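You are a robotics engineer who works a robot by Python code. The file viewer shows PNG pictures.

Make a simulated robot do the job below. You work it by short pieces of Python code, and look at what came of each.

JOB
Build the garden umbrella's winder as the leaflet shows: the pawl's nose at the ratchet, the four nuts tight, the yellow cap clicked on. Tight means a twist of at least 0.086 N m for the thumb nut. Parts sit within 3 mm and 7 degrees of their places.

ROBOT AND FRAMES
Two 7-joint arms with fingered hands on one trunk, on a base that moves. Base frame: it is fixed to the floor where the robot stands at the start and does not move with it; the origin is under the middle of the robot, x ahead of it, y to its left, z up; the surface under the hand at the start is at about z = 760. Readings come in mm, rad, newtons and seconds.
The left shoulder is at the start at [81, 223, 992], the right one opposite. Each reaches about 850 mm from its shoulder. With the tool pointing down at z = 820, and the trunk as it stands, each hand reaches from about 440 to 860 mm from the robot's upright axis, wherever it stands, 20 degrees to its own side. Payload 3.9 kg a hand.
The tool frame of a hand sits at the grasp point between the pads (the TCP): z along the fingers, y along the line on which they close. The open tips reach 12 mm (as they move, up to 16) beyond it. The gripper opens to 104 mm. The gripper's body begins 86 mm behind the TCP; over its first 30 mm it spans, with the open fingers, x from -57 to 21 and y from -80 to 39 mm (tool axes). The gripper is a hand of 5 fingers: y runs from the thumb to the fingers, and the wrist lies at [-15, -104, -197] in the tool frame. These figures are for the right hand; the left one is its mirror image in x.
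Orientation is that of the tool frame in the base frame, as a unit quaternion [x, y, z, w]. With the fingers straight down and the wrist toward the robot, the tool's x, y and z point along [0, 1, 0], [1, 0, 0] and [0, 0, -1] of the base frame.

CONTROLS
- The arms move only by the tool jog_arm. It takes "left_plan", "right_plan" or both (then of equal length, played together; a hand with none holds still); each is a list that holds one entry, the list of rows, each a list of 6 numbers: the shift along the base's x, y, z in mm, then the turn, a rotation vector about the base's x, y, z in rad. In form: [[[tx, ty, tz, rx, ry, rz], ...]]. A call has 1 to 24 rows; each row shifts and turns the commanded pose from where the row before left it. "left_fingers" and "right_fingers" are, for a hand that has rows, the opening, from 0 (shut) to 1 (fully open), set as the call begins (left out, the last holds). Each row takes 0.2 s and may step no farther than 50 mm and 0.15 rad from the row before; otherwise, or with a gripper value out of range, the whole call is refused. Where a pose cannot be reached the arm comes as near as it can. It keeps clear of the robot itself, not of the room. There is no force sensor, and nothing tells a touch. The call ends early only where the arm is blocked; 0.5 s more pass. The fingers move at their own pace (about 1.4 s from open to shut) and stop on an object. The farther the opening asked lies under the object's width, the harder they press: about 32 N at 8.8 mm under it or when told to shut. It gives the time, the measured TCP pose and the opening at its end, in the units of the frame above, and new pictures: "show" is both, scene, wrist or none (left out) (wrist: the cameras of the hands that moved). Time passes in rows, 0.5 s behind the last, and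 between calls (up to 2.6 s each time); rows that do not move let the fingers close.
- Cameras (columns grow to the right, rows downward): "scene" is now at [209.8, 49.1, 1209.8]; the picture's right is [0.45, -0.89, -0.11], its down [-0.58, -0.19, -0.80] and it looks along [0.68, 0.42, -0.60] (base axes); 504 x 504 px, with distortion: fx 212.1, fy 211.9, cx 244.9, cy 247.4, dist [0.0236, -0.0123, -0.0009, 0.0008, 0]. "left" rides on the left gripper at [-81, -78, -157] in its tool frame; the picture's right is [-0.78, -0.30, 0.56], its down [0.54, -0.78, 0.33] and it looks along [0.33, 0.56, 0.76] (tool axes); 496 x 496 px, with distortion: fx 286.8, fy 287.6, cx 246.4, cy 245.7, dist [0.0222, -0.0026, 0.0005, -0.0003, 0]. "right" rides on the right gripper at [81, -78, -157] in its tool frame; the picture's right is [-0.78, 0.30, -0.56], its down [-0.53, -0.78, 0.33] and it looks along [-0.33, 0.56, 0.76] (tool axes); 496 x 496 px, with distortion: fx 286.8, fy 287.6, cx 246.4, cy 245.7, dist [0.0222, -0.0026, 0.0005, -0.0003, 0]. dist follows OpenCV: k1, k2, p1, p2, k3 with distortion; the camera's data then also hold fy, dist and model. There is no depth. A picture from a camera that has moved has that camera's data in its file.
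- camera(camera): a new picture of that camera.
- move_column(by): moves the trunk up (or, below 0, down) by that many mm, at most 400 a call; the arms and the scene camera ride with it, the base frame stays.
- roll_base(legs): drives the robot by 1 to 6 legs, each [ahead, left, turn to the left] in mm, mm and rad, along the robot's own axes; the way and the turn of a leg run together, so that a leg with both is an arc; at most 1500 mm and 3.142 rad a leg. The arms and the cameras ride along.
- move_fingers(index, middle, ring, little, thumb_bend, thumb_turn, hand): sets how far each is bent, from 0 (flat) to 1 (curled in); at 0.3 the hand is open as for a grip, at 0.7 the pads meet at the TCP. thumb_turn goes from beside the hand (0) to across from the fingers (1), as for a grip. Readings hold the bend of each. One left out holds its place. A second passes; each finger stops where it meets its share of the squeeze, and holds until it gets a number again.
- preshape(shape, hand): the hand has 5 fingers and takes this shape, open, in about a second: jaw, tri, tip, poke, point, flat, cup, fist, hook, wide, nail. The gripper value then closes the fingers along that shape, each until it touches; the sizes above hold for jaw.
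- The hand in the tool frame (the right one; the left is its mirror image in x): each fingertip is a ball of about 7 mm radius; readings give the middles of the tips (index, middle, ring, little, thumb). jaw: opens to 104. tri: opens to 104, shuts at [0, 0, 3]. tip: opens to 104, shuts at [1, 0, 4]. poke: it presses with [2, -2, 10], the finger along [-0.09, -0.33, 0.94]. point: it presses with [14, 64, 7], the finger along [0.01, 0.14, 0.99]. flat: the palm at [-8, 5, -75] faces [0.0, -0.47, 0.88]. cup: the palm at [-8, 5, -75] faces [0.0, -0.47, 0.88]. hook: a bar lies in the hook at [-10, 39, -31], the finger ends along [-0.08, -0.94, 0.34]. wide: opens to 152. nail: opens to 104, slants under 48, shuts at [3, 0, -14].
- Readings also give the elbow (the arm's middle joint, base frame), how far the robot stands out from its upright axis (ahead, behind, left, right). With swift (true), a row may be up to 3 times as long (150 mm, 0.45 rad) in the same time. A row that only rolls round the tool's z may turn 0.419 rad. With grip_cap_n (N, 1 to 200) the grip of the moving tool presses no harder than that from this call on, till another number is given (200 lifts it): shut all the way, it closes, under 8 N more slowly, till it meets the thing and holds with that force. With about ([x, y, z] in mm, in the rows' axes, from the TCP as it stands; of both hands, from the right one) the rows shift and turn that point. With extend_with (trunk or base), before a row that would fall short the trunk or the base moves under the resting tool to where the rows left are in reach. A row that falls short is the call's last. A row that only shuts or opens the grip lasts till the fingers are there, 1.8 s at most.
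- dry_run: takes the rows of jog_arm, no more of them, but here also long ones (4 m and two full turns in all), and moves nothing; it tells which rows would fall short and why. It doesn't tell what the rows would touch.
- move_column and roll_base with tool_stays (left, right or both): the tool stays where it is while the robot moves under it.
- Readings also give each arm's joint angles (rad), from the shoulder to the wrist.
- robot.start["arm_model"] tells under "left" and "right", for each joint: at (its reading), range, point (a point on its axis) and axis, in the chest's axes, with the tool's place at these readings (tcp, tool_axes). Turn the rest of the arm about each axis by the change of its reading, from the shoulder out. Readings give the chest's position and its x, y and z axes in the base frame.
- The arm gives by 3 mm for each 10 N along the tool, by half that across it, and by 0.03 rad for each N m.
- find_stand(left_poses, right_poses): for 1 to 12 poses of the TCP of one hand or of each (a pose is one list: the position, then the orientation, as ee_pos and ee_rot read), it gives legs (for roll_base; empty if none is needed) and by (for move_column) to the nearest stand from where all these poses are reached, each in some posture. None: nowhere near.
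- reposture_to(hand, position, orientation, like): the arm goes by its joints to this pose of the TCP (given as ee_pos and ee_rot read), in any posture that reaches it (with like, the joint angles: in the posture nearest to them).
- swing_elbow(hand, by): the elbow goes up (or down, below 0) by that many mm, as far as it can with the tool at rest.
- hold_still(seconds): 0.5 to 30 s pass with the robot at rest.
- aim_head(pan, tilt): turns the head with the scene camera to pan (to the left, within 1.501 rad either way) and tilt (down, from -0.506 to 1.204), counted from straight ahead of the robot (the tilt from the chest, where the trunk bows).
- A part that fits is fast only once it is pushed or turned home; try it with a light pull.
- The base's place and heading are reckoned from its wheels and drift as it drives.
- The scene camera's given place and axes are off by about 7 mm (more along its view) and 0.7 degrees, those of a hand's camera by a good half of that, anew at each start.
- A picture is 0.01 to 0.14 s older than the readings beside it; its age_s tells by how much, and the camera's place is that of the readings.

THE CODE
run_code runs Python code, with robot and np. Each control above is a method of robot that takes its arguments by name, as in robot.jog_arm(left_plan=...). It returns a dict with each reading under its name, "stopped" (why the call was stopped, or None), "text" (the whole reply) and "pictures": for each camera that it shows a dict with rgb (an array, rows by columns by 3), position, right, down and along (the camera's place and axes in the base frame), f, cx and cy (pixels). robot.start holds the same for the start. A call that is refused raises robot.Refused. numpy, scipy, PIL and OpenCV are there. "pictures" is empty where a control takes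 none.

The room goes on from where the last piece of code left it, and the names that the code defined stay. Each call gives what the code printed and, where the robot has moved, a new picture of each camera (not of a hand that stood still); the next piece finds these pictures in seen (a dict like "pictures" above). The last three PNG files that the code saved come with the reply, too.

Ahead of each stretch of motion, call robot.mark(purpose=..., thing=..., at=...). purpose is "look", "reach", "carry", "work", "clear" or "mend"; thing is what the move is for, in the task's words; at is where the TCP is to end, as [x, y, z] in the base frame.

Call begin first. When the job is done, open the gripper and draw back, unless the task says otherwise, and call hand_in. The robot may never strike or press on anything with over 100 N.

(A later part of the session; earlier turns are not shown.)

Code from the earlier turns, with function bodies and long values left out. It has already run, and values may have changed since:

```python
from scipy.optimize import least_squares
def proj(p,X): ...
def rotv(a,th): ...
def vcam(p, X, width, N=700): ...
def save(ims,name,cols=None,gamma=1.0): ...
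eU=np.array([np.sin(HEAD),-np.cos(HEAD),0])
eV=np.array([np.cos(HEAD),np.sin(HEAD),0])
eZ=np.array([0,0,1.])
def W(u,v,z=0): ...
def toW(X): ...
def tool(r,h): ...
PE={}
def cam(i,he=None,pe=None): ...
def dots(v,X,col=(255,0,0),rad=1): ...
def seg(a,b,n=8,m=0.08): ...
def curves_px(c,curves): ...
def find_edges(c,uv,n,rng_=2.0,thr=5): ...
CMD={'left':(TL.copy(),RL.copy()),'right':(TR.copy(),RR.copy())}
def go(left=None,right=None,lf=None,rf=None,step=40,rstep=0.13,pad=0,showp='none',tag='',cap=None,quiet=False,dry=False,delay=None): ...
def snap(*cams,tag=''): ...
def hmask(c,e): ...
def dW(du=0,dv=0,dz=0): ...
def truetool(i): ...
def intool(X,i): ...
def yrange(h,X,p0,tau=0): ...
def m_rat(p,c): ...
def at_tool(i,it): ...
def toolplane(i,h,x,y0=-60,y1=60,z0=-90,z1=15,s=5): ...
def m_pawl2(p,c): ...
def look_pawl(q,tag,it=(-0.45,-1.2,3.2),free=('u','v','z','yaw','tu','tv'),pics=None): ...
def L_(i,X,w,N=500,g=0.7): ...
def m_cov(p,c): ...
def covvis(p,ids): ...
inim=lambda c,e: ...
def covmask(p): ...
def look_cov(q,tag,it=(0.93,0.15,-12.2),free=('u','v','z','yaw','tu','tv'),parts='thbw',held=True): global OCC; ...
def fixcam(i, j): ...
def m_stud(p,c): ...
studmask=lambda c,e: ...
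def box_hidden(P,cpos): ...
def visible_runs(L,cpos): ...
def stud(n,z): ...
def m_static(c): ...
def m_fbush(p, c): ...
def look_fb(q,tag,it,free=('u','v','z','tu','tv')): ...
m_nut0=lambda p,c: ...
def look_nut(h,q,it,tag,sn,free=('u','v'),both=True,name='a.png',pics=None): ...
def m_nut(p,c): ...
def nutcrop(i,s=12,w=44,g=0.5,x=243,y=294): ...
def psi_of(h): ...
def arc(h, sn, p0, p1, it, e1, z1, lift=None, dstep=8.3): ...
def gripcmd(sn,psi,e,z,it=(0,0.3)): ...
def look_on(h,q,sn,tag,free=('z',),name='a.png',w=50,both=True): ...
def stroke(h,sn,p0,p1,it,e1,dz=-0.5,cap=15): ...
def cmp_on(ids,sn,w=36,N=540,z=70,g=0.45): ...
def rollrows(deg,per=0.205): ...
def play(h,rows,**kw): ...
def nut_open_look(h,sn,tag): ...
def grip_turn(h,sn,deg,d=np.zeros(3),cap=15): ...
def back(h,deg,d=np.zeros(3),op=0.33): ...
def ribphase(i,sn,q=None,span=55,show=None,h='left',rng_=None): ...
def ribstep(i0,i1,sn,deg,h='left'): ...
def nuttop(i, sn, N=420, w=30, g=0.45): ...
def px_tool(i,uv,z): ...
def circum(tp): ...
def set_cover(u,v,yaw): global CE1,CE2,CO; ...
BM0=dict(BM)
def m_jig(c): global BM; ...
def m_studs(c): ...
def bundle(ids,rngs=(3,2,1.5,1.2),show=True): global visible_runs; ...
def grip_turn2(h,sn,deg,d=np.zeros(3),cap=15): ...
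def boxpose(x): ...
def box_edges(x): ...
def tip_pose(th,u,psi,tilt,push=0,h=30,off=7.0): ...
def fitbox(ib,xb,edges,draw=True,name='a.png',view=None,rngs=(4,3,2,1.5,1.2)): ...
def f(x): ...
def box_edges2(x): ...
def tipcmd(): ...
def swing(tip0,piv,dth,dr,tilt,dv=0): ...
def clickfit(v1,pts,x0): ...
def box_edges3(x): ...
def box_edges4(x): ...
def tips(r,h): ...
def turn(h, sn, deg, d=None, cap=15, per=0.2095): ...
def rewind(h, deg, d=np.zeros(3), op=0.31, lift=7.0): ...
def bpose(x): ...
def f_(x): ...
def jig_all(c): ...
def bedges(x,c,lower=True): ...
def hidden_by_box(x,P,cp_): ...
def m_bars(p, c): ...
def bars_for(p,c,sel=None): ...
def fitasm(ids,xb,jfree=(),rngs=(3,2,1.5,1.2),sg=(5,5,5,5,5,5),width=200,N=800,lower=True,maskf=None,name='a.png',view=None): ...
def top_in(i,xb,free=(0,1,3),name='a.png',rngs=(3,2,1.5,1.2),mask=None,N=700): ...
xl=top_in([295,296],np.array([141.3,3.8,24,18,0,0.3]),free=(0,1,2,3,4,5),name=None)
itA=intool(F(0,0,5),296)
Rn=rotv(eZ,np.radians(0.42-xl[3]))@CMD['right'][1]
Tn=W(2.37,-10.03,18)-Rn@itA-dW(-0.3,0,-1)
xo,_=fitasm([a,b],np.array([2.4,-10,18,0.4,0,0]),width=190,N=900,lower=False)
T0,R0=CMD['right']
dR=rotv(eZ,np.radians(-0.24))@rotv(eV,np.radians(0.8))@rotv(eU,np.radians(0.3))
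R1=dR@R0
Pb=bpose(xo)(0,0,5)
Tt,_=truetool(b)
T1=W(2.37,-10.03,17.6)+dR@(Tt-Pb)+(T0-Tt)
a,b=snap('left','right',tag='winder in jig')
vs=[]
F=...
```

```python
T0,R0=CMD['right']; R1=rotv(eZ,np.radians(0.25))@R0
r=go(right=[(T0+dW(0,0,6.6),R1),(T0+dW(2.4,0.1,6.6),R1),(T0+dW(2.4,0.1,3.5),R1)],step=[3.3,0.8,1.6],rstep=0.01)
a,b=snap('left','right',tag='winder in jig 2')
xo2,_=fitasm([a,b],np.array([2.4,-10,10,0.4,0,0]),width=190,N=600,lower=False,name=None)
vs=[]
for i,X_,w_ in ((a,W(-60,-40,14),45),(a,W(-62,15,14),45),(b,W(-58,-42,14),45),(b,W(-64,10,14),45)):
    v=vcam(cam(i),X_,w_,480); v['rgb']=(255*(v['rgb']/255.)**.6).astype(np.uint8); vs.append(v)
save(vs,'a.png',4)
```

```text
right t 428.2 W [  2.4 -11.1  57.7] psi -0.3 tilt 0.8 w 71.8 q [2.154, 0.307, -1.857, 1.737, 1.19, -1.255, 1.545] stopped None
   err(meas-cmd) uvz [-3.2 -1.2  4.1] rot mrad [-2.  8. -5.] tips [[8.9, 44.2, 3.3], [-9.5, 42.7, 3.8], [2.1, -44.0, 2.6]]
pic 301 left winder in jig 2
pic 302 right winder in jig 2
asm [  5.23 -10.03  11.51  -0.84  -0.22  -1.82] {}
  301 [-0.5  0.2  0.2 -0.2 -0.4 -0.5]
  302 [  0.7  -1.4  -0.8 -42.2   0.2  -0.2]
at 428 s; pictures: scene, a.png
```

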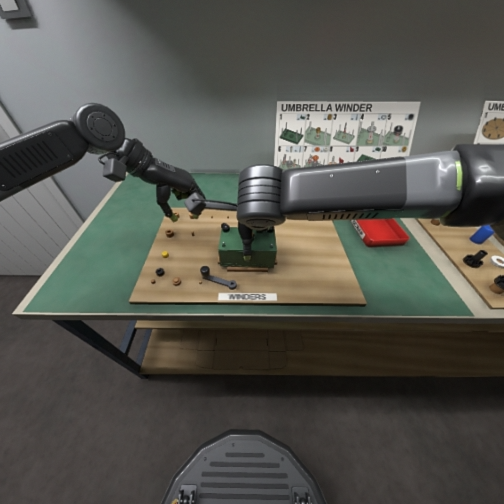

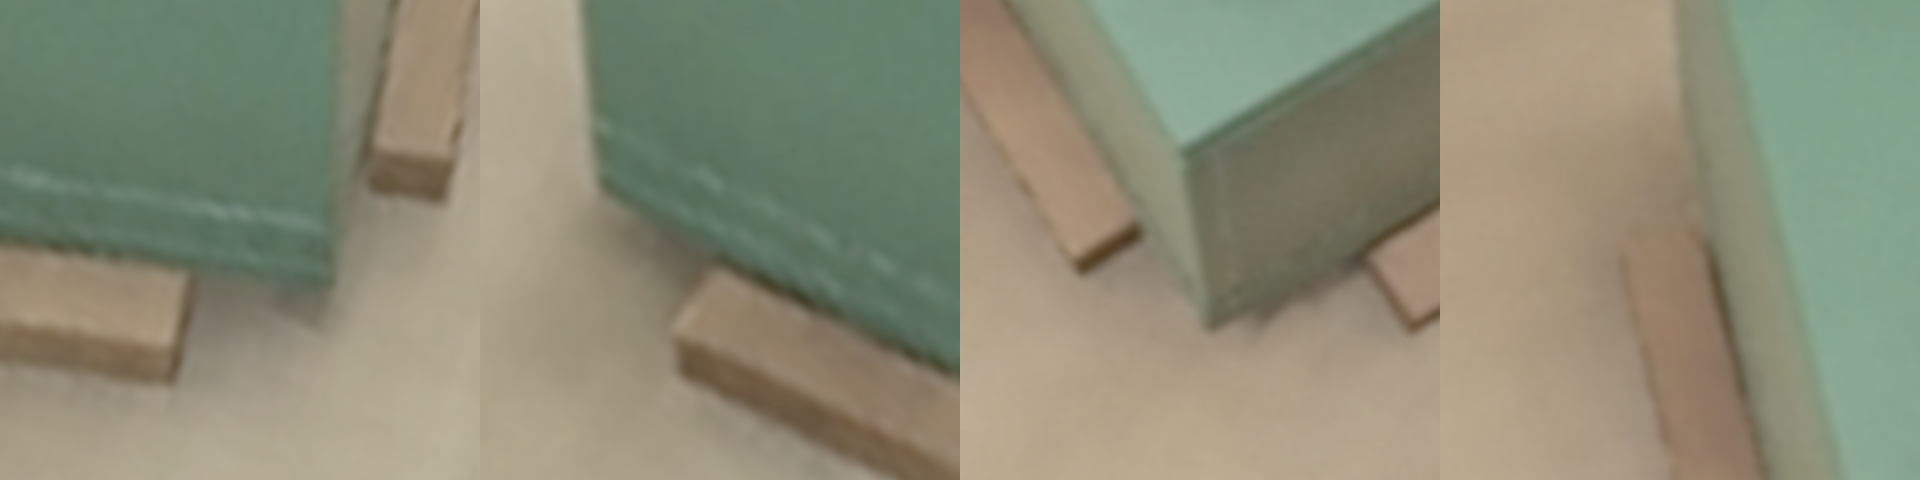

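```python
def jig_locate(i,x_):
    # shift the camera so the bars fall where they did; translation only
    pe=np.zeros(6)
    for rg in (2,1.5,1.2):
        c=cam(i,pe=pe); L=m_jig(c); P=np.vstack(L); uv,n=curves_px(c,L); e,w=find_edges(c,uv,n,rg); w=w*~hidden_by_box(x_,P,c['position'])*hmask(c,uv)*inim(c,uv)
        pe=least_squares(lambda y: np.r_[w*((proj(cam(i,pe=y),P)-e)*n).sum(1)/0.35,y/np.array([1,1,1,2,2,2.])],pe,loss='cauchy').x
    PE[i]=pe; print(i,pe.round(1))
x0_=np.array([3.2,-10,13.2,0,0,0])
for i in (301,302): jig_locate(i,x0_)
xo3=top_in([301,302],x0_,free=(0,1,2,3,4,5),N=800)
x0_=np.array([1.2,-10,13.2,0,0,0])
for i in (299,300): jig_locate(i,x0_)
top_in([299,300],x0_,free=(0,1,2,3,4,5),name=None)
sv=(PE[207].copy(),PE[208].copy()); x0_=np.array([2.4,-10.5,5,1,0,0])
for i in (207,208): jig_locate(i,x0_)
top_in([207,208],x0_,free=(0,1,2,3,4,5),name=None)
s_,=snap('scene'); v=vcam(cam(s_),W(2,-20,25),200,900); save([v],'b.png')
```

```text
301 [ 0.2 -0.6 -2.1  0.  -0.3  2.2]
302 [ 0.8 -0.3  0.4 -0.  -0.   0.2]
u=2.29(0.12) v=-11.25(0.21) z=13.51(0.23) yaw=-0.78(0.07) ta=-1.25(0.16) tb=0.37(0.13) | med res px 0.10
299 [ 0.4 -0.4 -1.9  0.2 -0.5  1.3]
300 [-0.1  0.3 -1.8  0.  -0.2 -5.5]
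u=1.10(0.11) v=-10.53(0.16) z=13.74(0.21) yaw=-0.02(0.08) ta=-0.42(0.14) tb=-0.12(0.11) | med res px 0.10
207 [ 0.4 -0.1 -1.8  0.3 -0.5  1.7]
208 [-0.   0.3  0.4  0.2  0.3  0.1]
u=3.30(0.11) v=-9.55(0.18) z=3.62(0.21) yaw=1.48(0.07) ta=0.03(0.15) tb=0.27(0.12) | med res px 0.07
pic 303 scene
at 428 s; pictures: a.png, b.png
```

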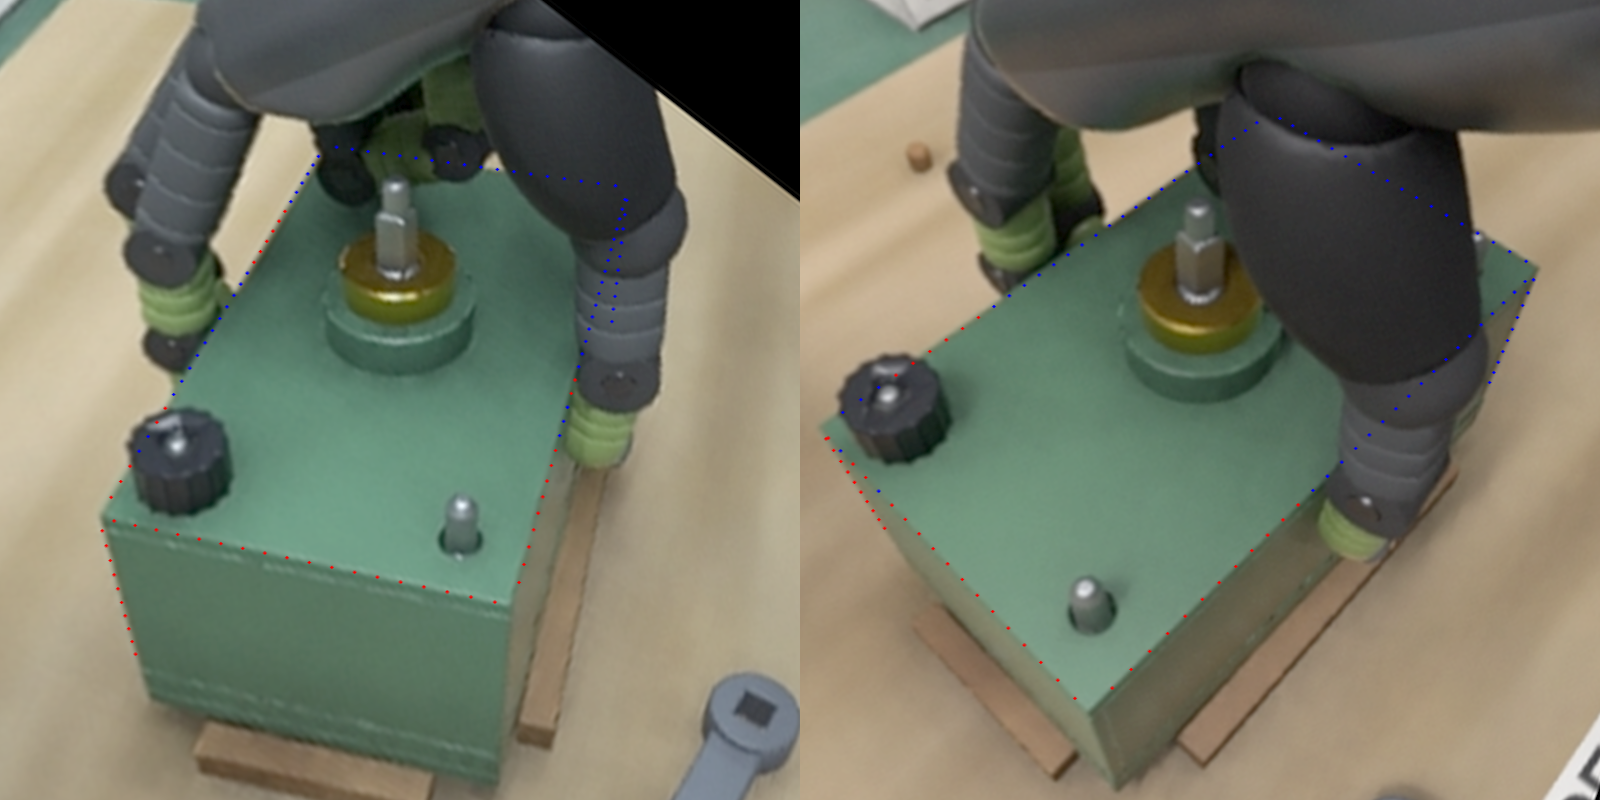

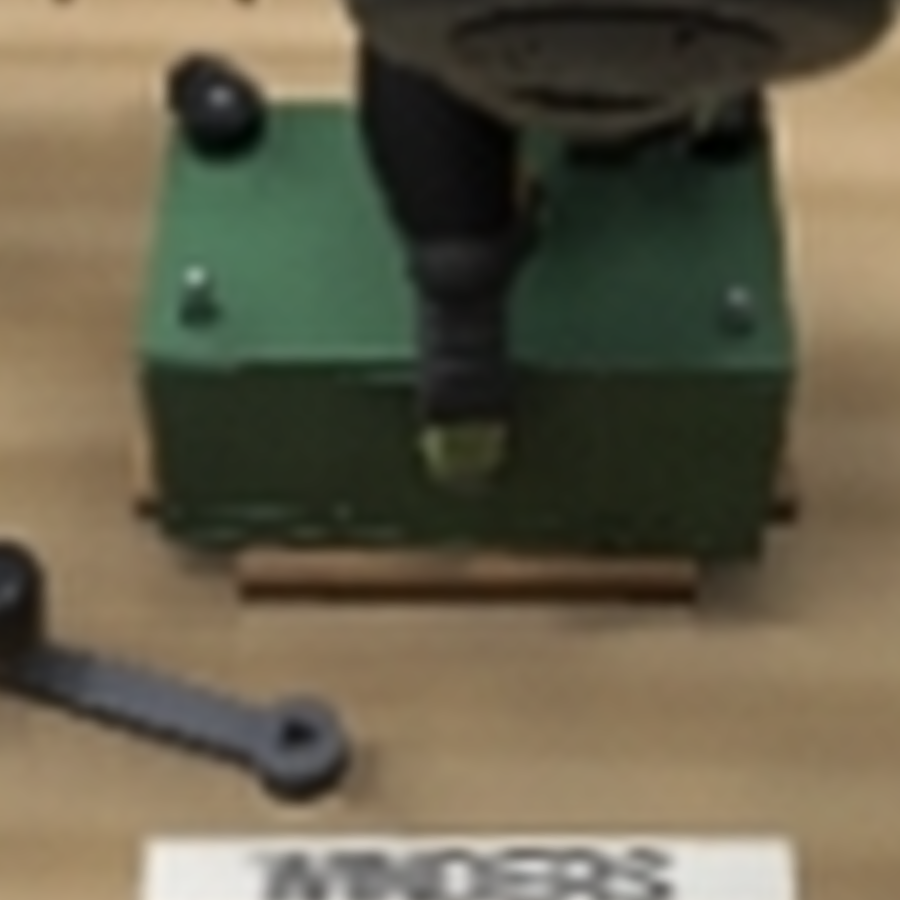

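```python
T0,R0=CMD['right']; R1=rotv(eZ,np.radians(0.6))@R0
r=go(right=[(T0+dW(-0.6,0,6),None),(T0+dW(-0.9,1.0,7.5),R1)],step=3,rstep=0.01)
a,b=snap('left','right',tag='winder over jig 2')
x0_=np.array([2.6,-10,16,0.3,0,0])
for i in (a,b): jig_locate(i,x0_)
xo3=top_in([a,b],x0_,free=(0,1,2,3,4,5),N=800)
```

```text
right t 430.1 W [ 2.4 -9.1 60.4] psi 0.6 tilt 0.5 w 71.7 q [2.166, 0.305, -1.864, 1.733, 1.203, -1.243, 1.527] stopped None
   err(meas-cmd) uvz [-2.3 -0.2 -0.7] rot mrad [-6.  7.  0.] tips [[8.9, 44.2, 3.3], [-9.5, 42.7, 3.8], [0.0, -43.9, 3.9]]
pic 304 left winder over jig 2
pic 305 right winder over jig 2
304 [ 1.  -0.4  0.9 -0.1 -0.3 -0.4]
305 [ 0.  -0.1 -0.5 -0.1 -0.1 -3.4]
u=2.76(0.12) v=-10.07(0.15) z=15.96(0.18) yaw=1.25(0.07) ta=-0.81(0.11) tb=0.73(0.12) | med res px 0.09
at 430 s; pictures: scene, a.png
```

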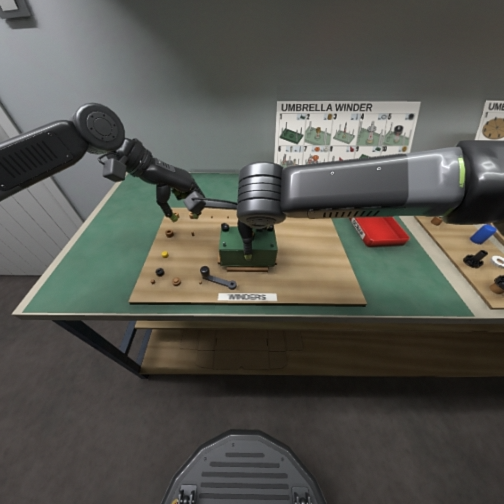

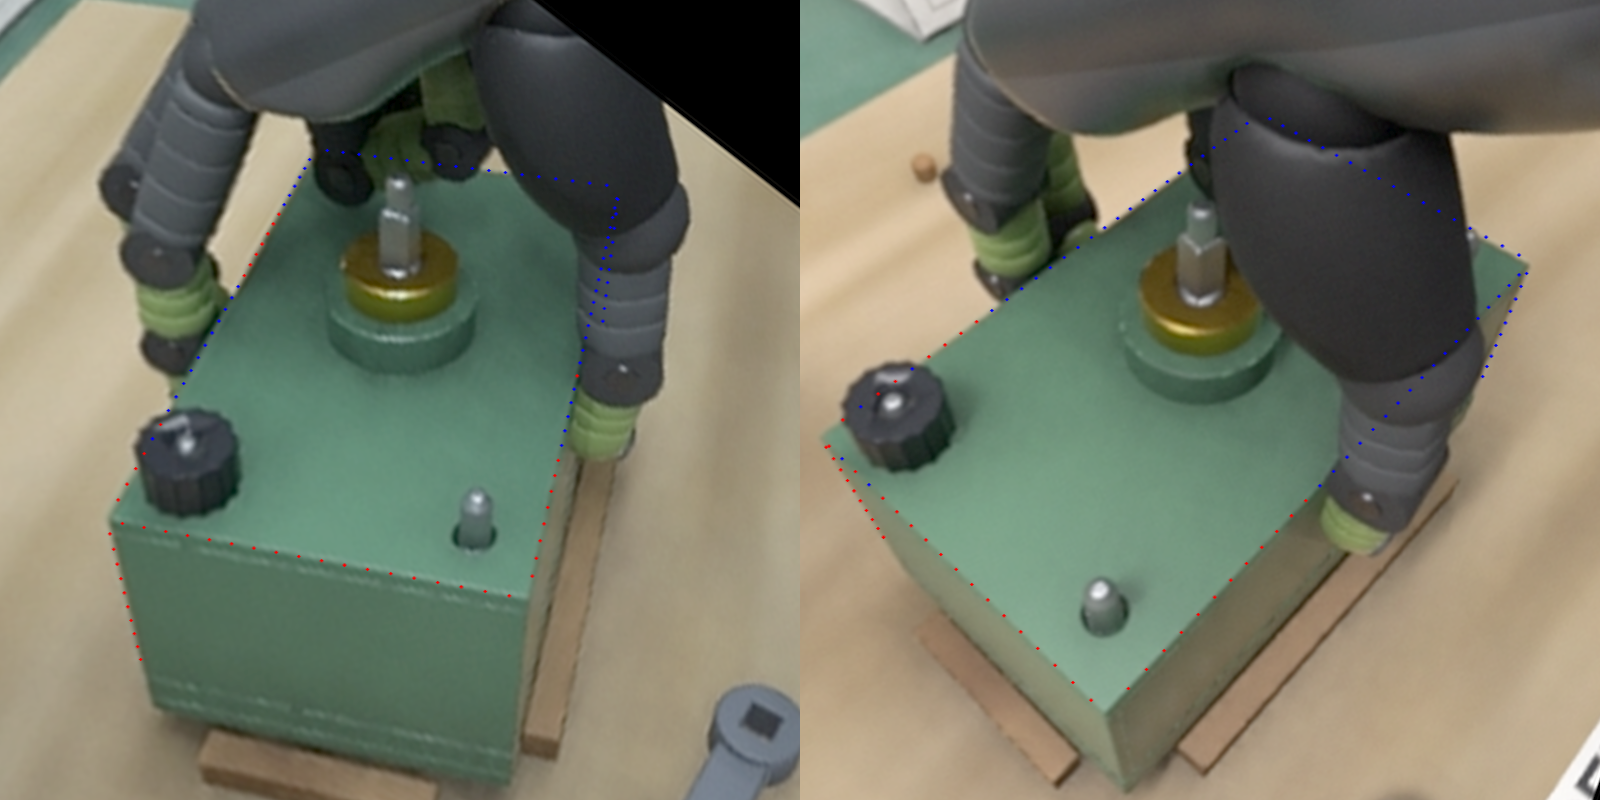

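```python
T0,R0=CMD['right']; R1=rotv(eZ,np.radians(-0.6))@R0
r=go(right=[(T0+dW(0,0.2,-1),R1),(T0+dW(0,0.4,-7),R1)],step=2,rstep=0.01)
ez=toW(tool(r,'right')[0])[2]-toW(CMD['right'][0])[2]
if ez<1.8: r=go(right=[(T0+dW(0,0.4,-12.3),R1)],step=1.8)
a,b=snap('left','right',tag='winder in jig 3')
x0_=np.array([2.6,-10,toW(tool(r,'right')[0])[2]-44.5,0.5,0,0])
for i in (a,b): jig_locate(i,x0_)
xo3=top_in([a,b],x0_,free=(0,1,2,3,4,5),N=800)
```

```text
right t 431.6 W [ 3.5 -9.2 57.5] psi 0.1 tilt 1.2 w 71.6 q [2.157, 0.307, -1.868, 1.74, 1.175, -1.239, 1.553] stopped None
   err(meas-cmd) uvz [-1.2 -0.6  3.4] rot mrad [ 3. -7.  2.] tips [[8.9, 44.2, 3.3], [-9.5, 42.7, 3.8], [0.0, -43.9, 3.9]]
pic 306 left winder in jig 3
pic 307 right winder in jig 3
306 [ 0.4  0.3  0.5  0.2 -0.5 -0.8]
307 [0.2 0.1 1.2 0.1 0.2 1.2]
u=4.12(0.11) v=-7.48(0.18) z=12.12(0.19) yaw=1.01(0.07) ta=1.27(0.15) tb=0.21(0.11) | med res px 0.10
at 432 s; pictures: scene, right, a.png
```

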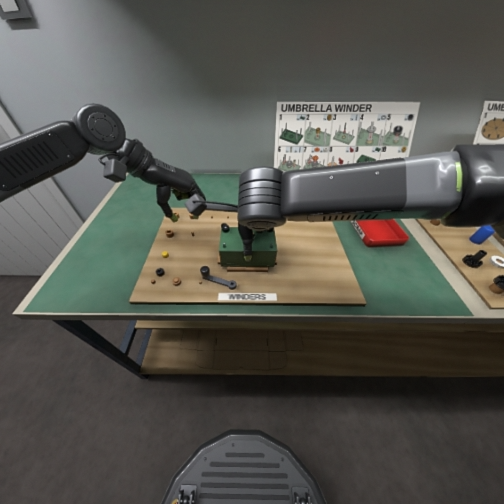

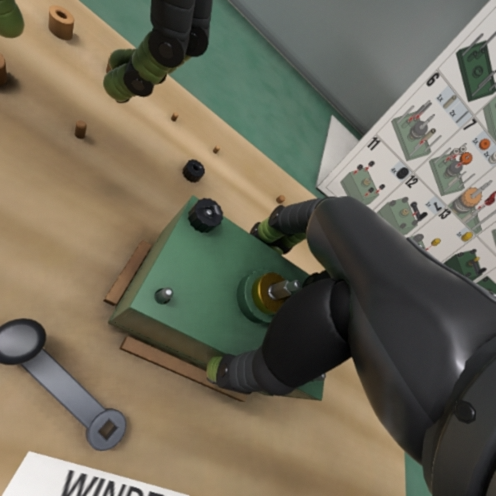

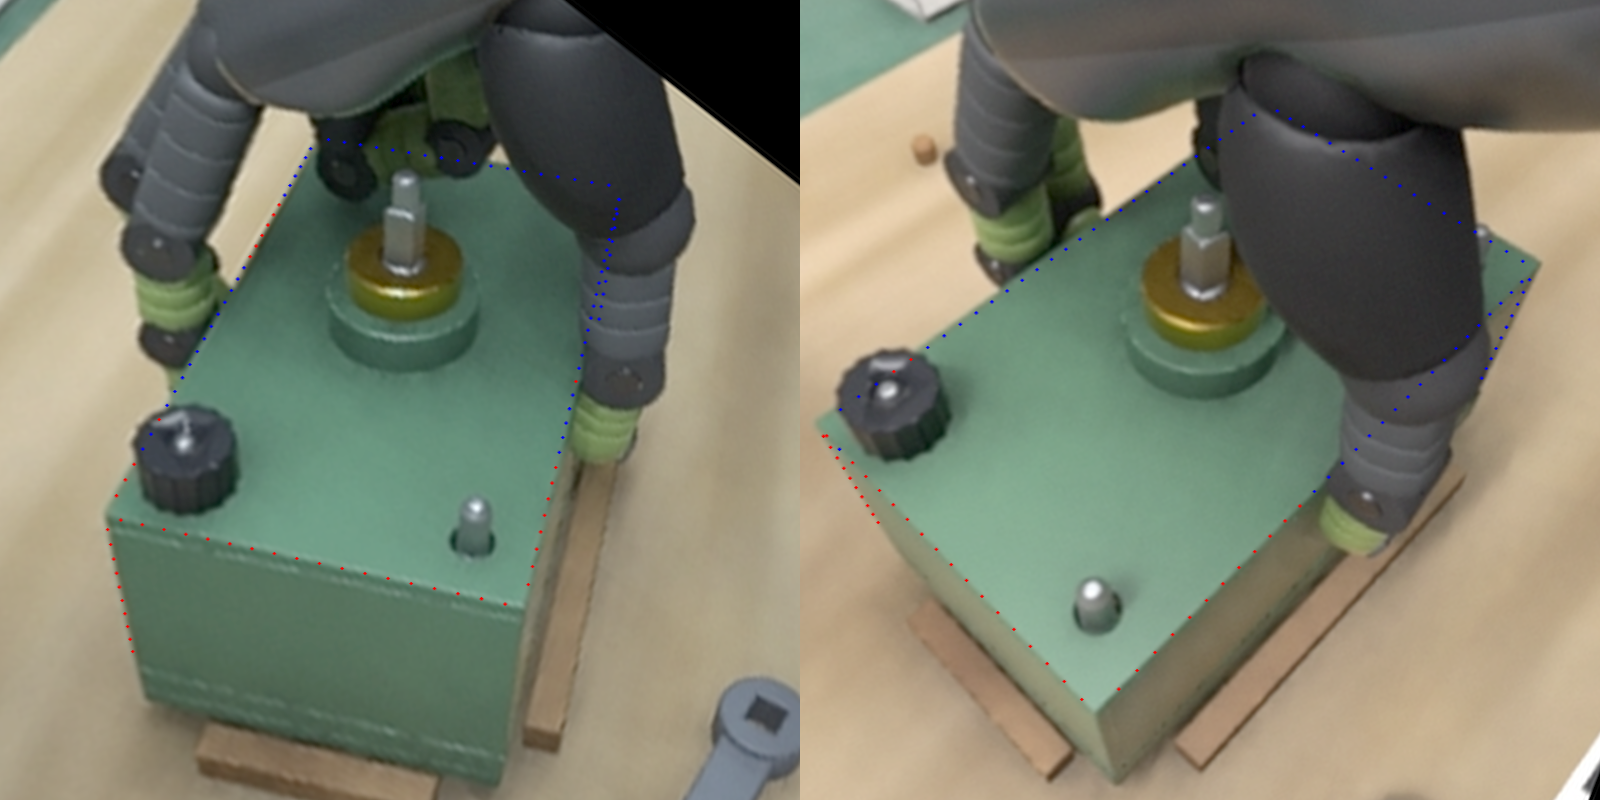

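```python
T0,R0=CMD['right']; R1=rotv(eZ,np.radians(-0.3))@R0
r=go(right=[(T0+dW(-1.0,-3.2,0),R1)],step=0.8,rstep=0.01)
ez=toW(tool(r,'right')[0])[2]-toW(CMD['right'][0])[2]
a,b=snap('left','right',tag='winder in jig 4')
x0_=np.array([3,-9.5,toW(tool(r,'right')[0])[2]-44.5,0.5,0,0])
for i in (a,b): jig_locate(i,x0_)
xo3=top_in([a,b],x0_,free=(0,1,2,3,4,5),N=800)
```

```text
right t 432.8 W [  2.2 -10.4  56.5] psi -0.0 tilt 1.4 w 71.7 q [2.159, 0.305, -1.868, 1.751, 1.166, -1.244, 1.567] stopped None
   err(meas-cmd) uvz [-1.5  1.3  2.4] rot mrad [  5. -11.   6.] tips [[8.9, 44.2, 3.3], [-9.5, 42.7, 3.8], [0.0, -43.9, 3.9]]
pic 308 left winder in jig 4
pic 309 right winder in jig 4
308 [ 0.4 -0.2 -0.5  0.2 -0.5  3.1]
309 [ 0.5  0.1 -0.1  0.  -0.1 -1.8]
u=2.73(0.10) v=-8.93(0.15) z=12.55(0.17) yaw=0.35(0.06) ta=1.47(0.12) tb=0.18(0.11) | med res px 0.10
at 433 s; pictures: scene, a.png
```

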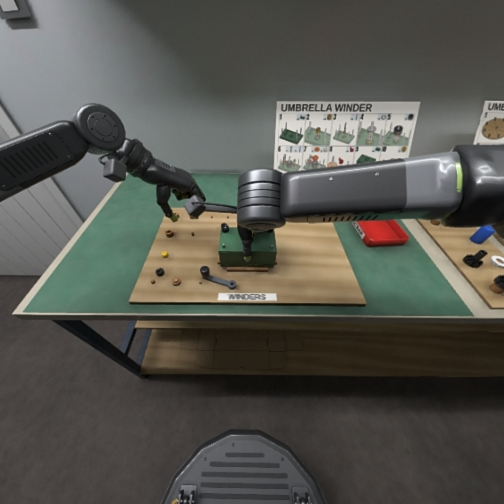

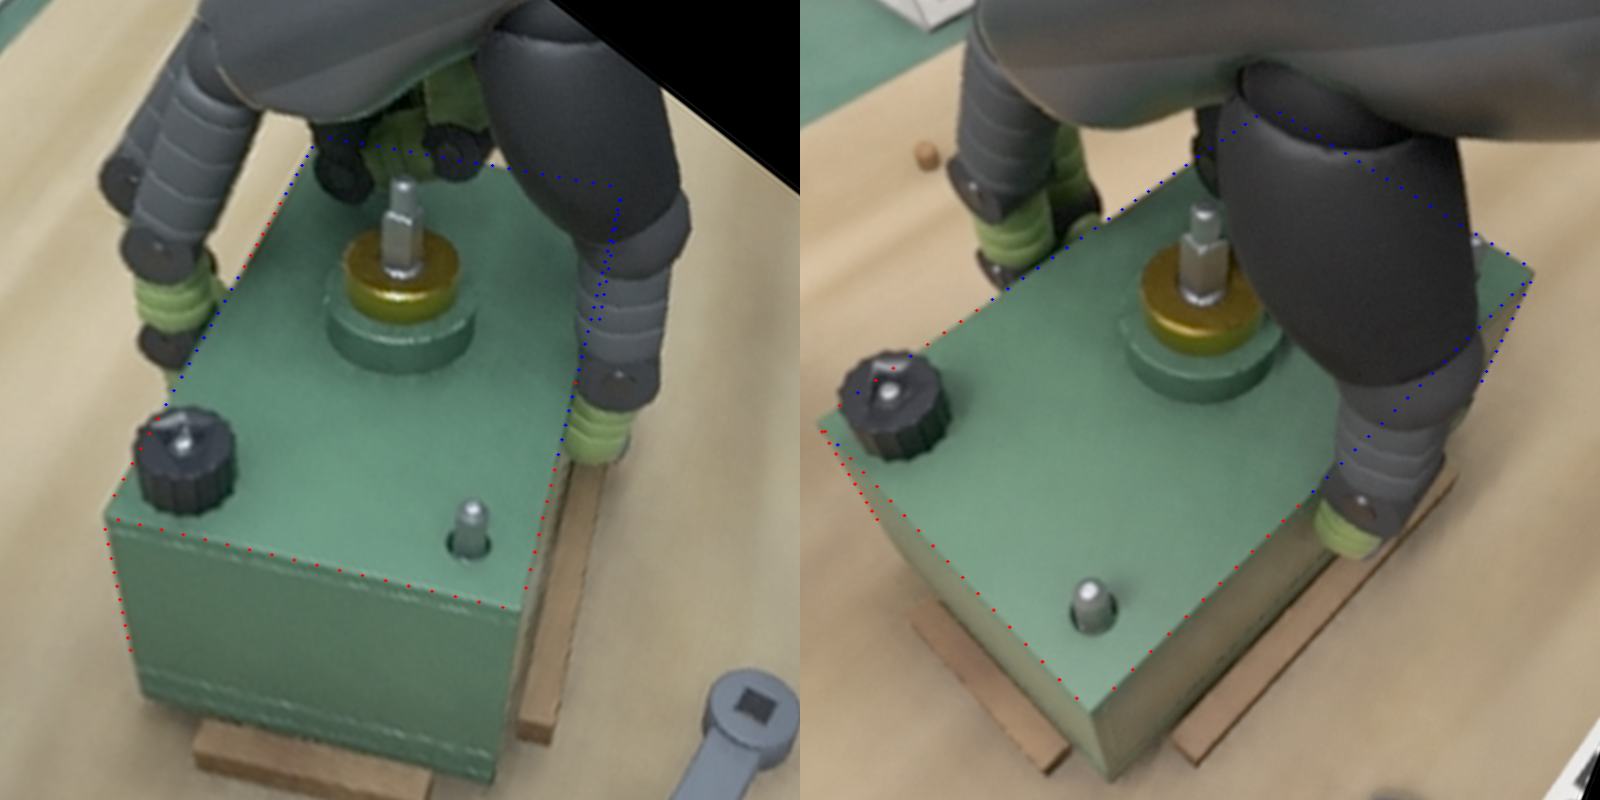

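```python
T0,R0=CMD['right']
r=go(right=[(T0+dW(-0.1,-2.2,0),None)],step=0.75,rstep=0.01)
a,b=snap('left','right',tag='winder in jig 5')
x0_=np.array([2.6,-10,toW(tool(r,'right')[0])[2]-44.3,0.4,0.7,0])
for i in (a,b): jig_locate(i,x0_)
xo3=top_in([a,b],x0_,free=(0,1,2,3,4,5),N=800)
```

```text
right t 433.6 W [  1.7 -12.2  53.1] psi -0.8 tilt 0.7 w 62.0 q [2.155, 0.305, -1.868, 1.756, 1.175, -1.257, 1.578] stopped None
   err(meas-cmd) uvz [-1.9  1.8 -1. ] rot mrad [-3. -2. -8.] tips [[9.3, 42.4, 3.8], [-7.6, 42.0, 3.9], [0.9, -38.4, 2.9]]
pic 310 left winder in jig 5
pic 311 right winder in jig 5
310 [ 0.7 -0.6 -1.6  0.2 -0.7  6. ]
311 [-0.1 -0.1  4.3  0.2 -0.  -3.1]
u=0.34(0.20) v=-13.51(0.33) z=10.02(0.45) yaw=-0.26(0.10) ta=-2.14(0.26) tb=1.01(0.18) | med res px 0.19
at 434 s; pictures: scene, right, a.png
```

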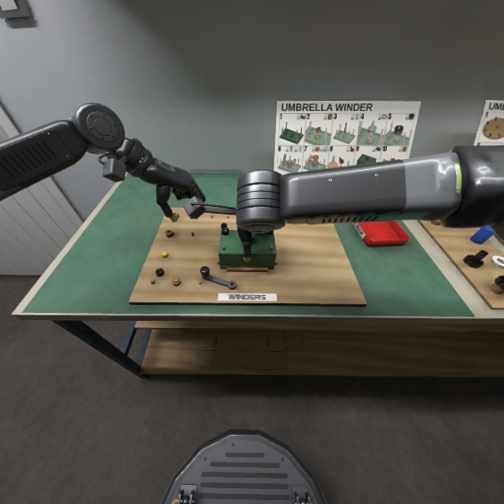

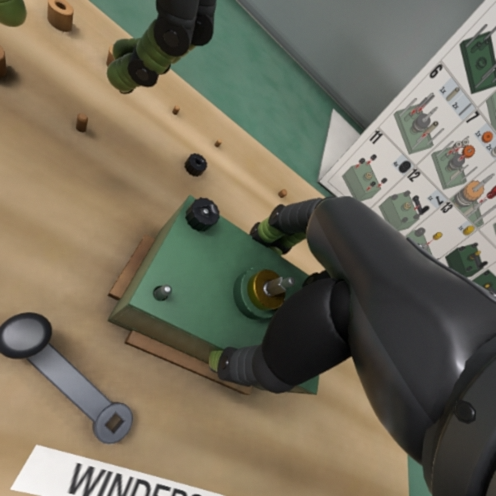

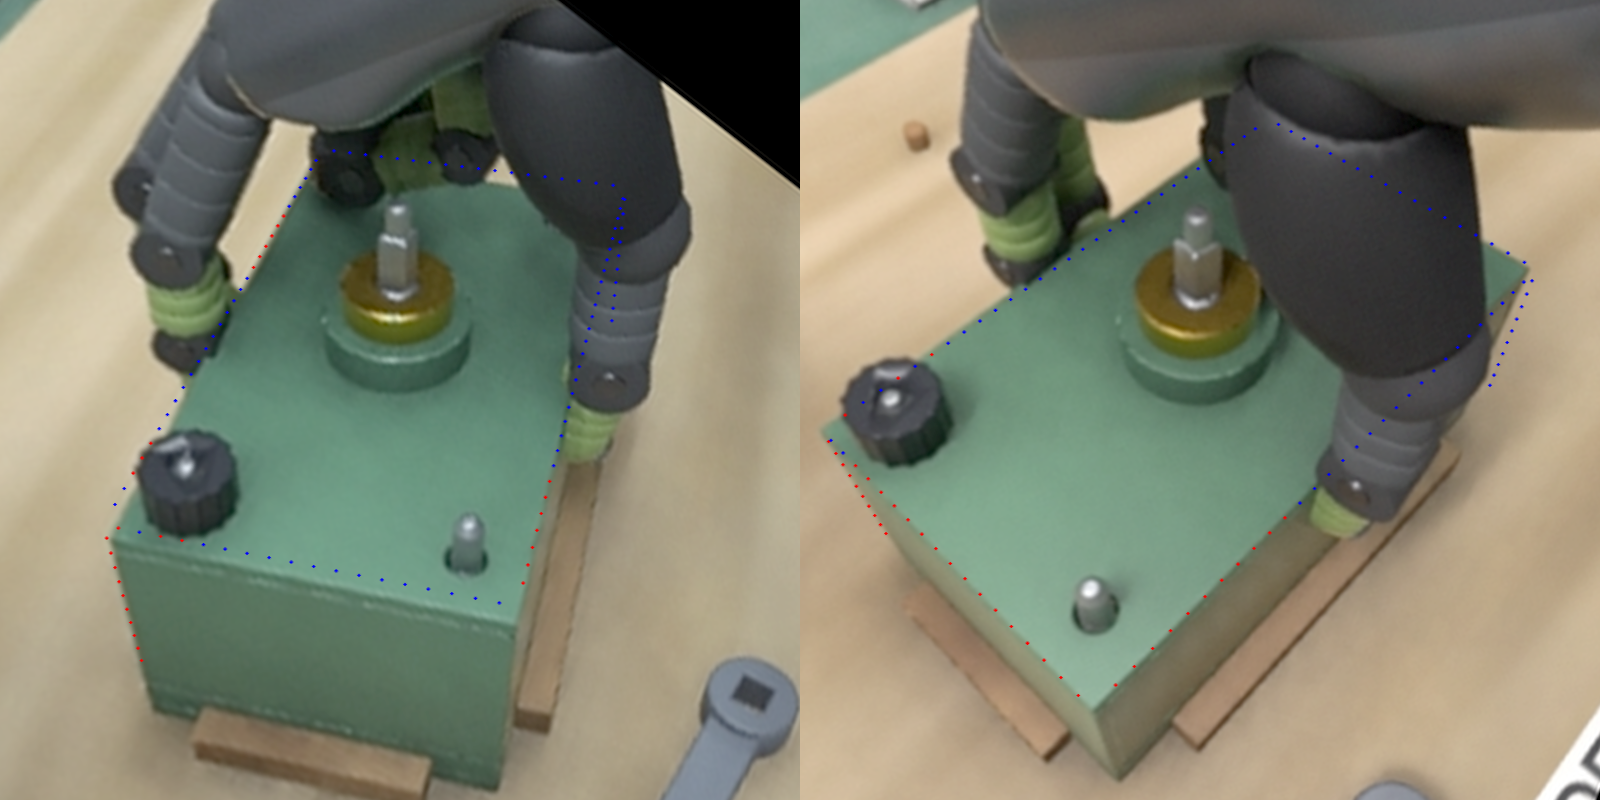

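```python
PE[310]=np.zeros(6); PE[311]=np.zeros(6); x0_=np.array([2.2,-11,4.5,0.2,0,0])
xo3=top_in([310,311],x0_,free=(0,1,2,3,4,5),name=None,rngs=(4,3,2,1.5,1.2))
vs=[]
for i in (308,310,309,311):
    v=vcam(cam(i),W(2,-50,55),60,480); v['rgb']=(255*(v['rgb']/255.)**.6).astype(np.uint8); vs.append(v)
for i in (207,310,208,311):
    v=vcam(cam(i),W(-55,-30,14),80,480); v['rgb']=(255*(v['rgb']/255.)**.6).astype(np.uint8); vs.append(v)
save(vs,'a.png',4); print(r['right_bend'],r['right_fingertips'])
```

```text
u=1.11(0.11) v=-12.10(0.21) z=6.90(0.21) yaw=0.32(0.07) ta=-0.13(0.24) tb=0.06(0.12) | med res px 0.10
[0.43, 0.43, 1.0, 1.0, 0.49, 0.99] [[9.3, 42.4, 3.8], [-7.6, 42.0, 3.9], [-24.8, -3.9, -65.0], [-37.0, -5.3, -71.2], [0.9, -38.4, 2.9]]
at 434 s; pictures: a.png
```

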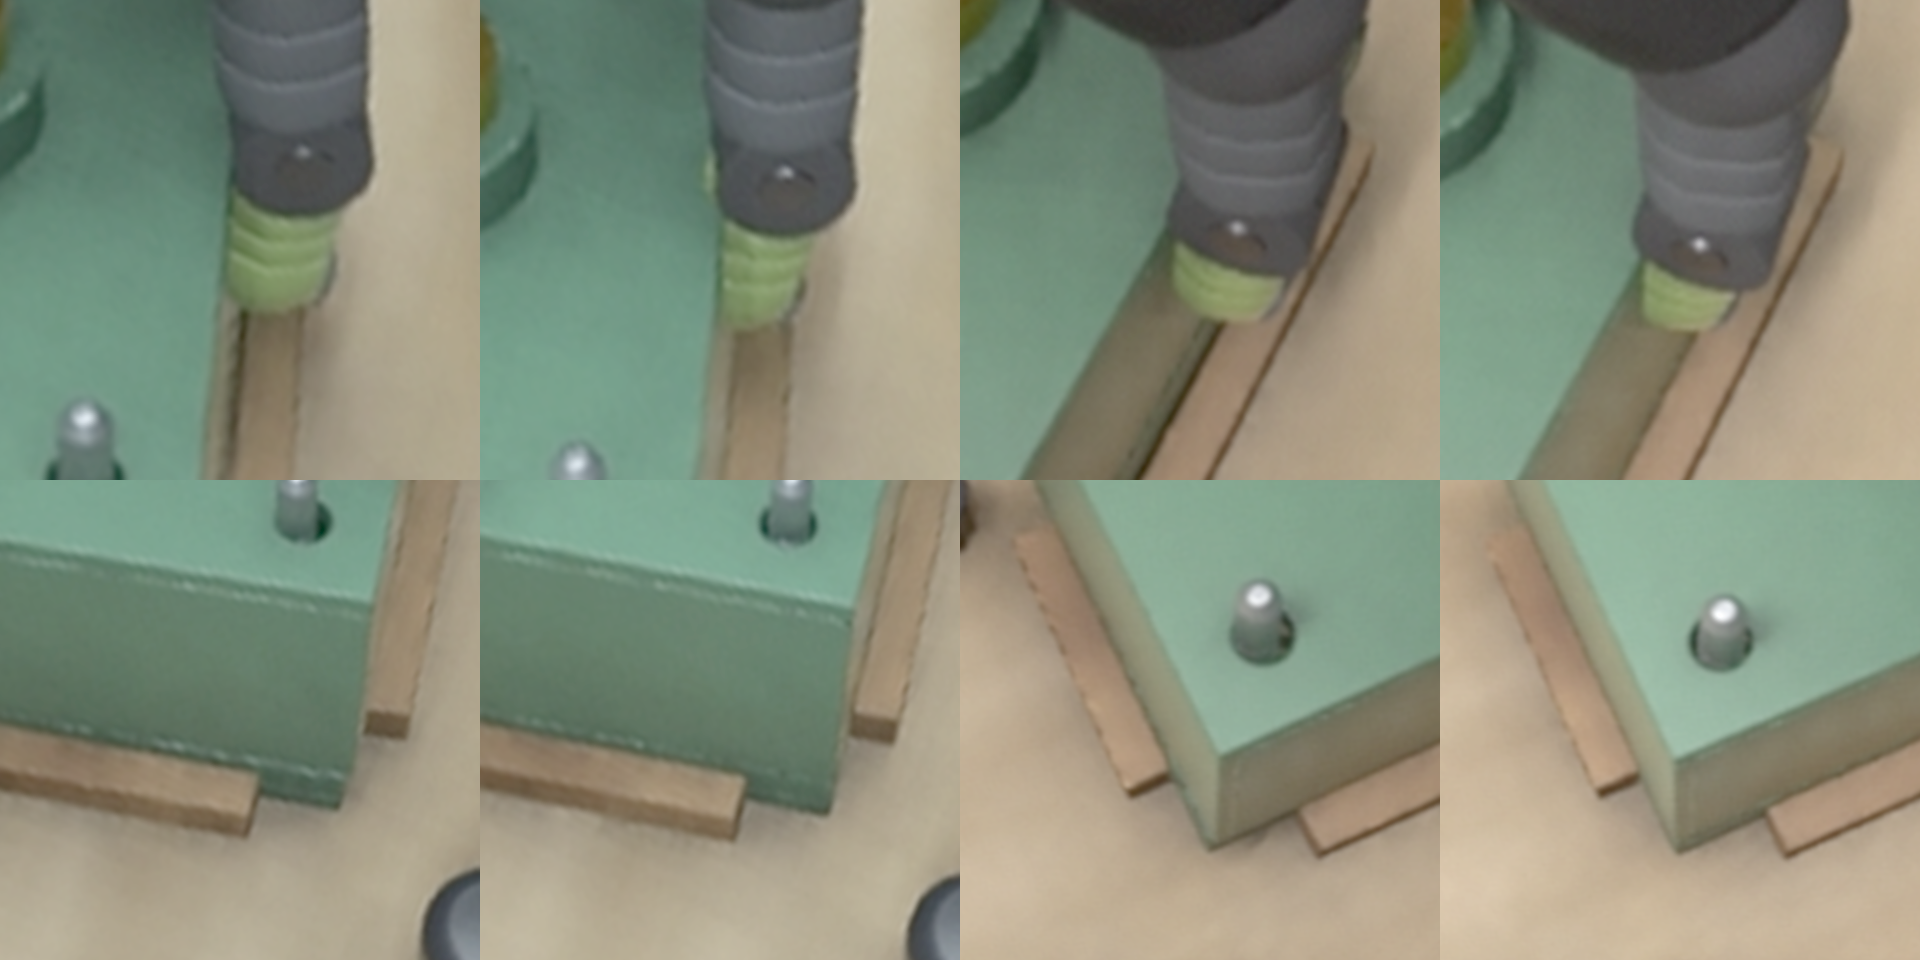

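```python
robot.mark(purpose='clear',thing='the winder',at=[float(x) for x in CMD['right'][0]])
r=go(right=[(CMD['right'][0]+dW(0,2.0,0),None)],rf=0.78,step=1.0)
a,b=snap('left','right',tag='winder released'); x0_=np.array([2.2,-11,5,0.2,0,0])
for i in (a,b): jig_locate(i,x0_)
xo3=top_in([a,b],x0_,free=(0,1,2,3,4,5),N=800,rngs=(4,3,2,1.5,1.2))
```

```text
right t 434.5 W [  1.9 -12.   52.9] psi -0.6 tilt 0.7 w 77.7 q [2.152, 0.302, -1.866, 1.745, 1.18, -1.251, 1.567] stopped None
   err(meas-cmd) uvz [-1.6 -0.  -1.2] rot mrad [-2.  6. -4.] tips [[9.2, 47.2, 3.8], [-7.9, 47.8, 4.1], [-0.2, -43.8, 2.4]]
pic 312 left winder released
pic 313 right winder released
312 [ 0.9 -0.2 -0.1  0.1 -0.3  0.1]
313 [-0.1  0.3 -0.9  0.  -0.2 -3.2]
u=2.58(0.10) v=-10.68(0.16) z=5.36(0.19) yaw=0.19(0.07) ta=-0.20(0.13) tb=-0.09(0.11) | med res px 0.09
at 435 s; pictures: scene, right, a.png
```

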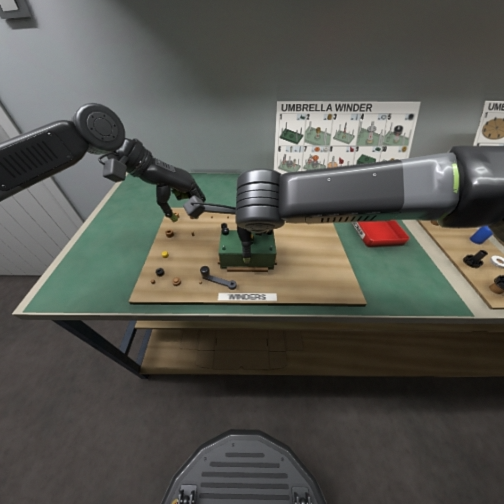

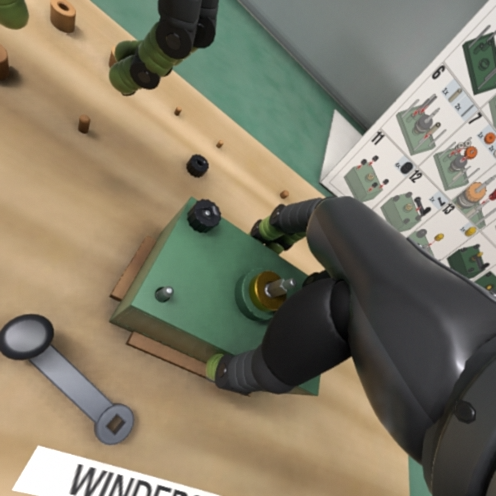

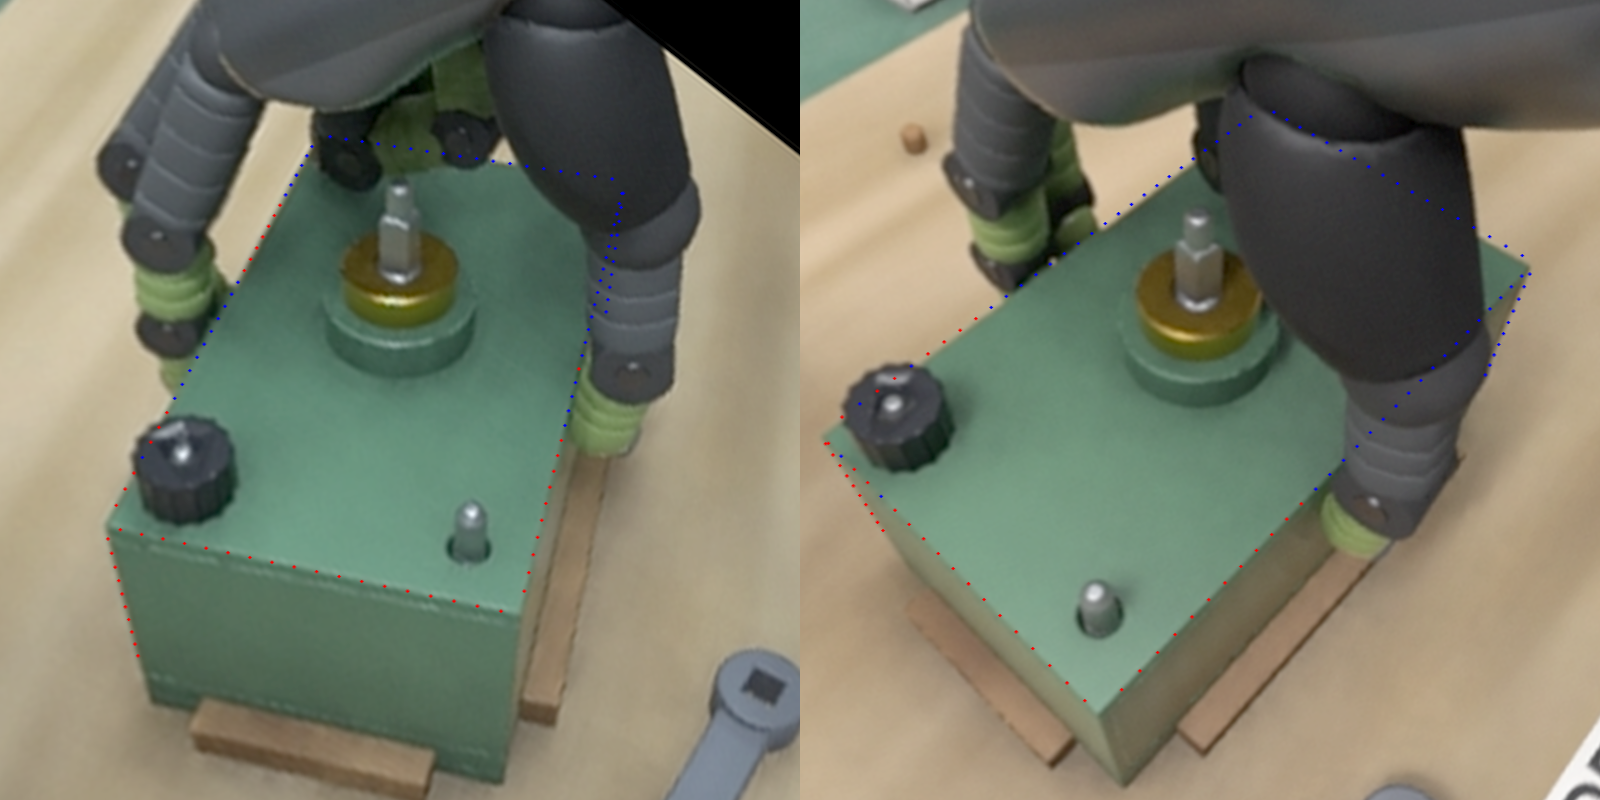

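```python
r=go(right=[],rf=0.88,pad=1)
a,b=snap('left','right',tag='winder released 2'); x0_=np.array([2.4,-10.7,5,0.2,0,0])
for i in (a,b): jig_locate(i,x0_)
xo3=top_in([a,b],x0_,free=(0,1,2,3,4,5),N=800,rngs=(4,3,2,1.5,1.2))
```

```text
right t 435.3 W [  2.3 -11.7  52.7] psi -0.6 tilt 0.7 w 92.8 q [2.152, 0.302, -1.866, 1.745, 1.18, -1.251, 1.567] stopped None
   err(meas-cmd) uvz [-1.3  0.2 -1.4] rot mrad [-2.  6. -4.] tips [[8.9, 51.9, 4.1], [-8.1, 52.6, 4.1], [0.4, -53.6, 3.3]]
pic 314 left winder released 2
pic 315 right winder released 2
314 [ 1.  -0.2  0.1  0.  -0.3 -0.1]
315 [-0.1  0.5 -0.8 -0.  -0.2 -3.4]
u=2.42(0.10) v=-10.84(0.15) z=5.42(0.19) yaw=0.18(0.06) ta=-0.30(0.13) tb=0.02(0.10) | med res px 0.09
at 435 s; pictures: scene, right, a.png
```

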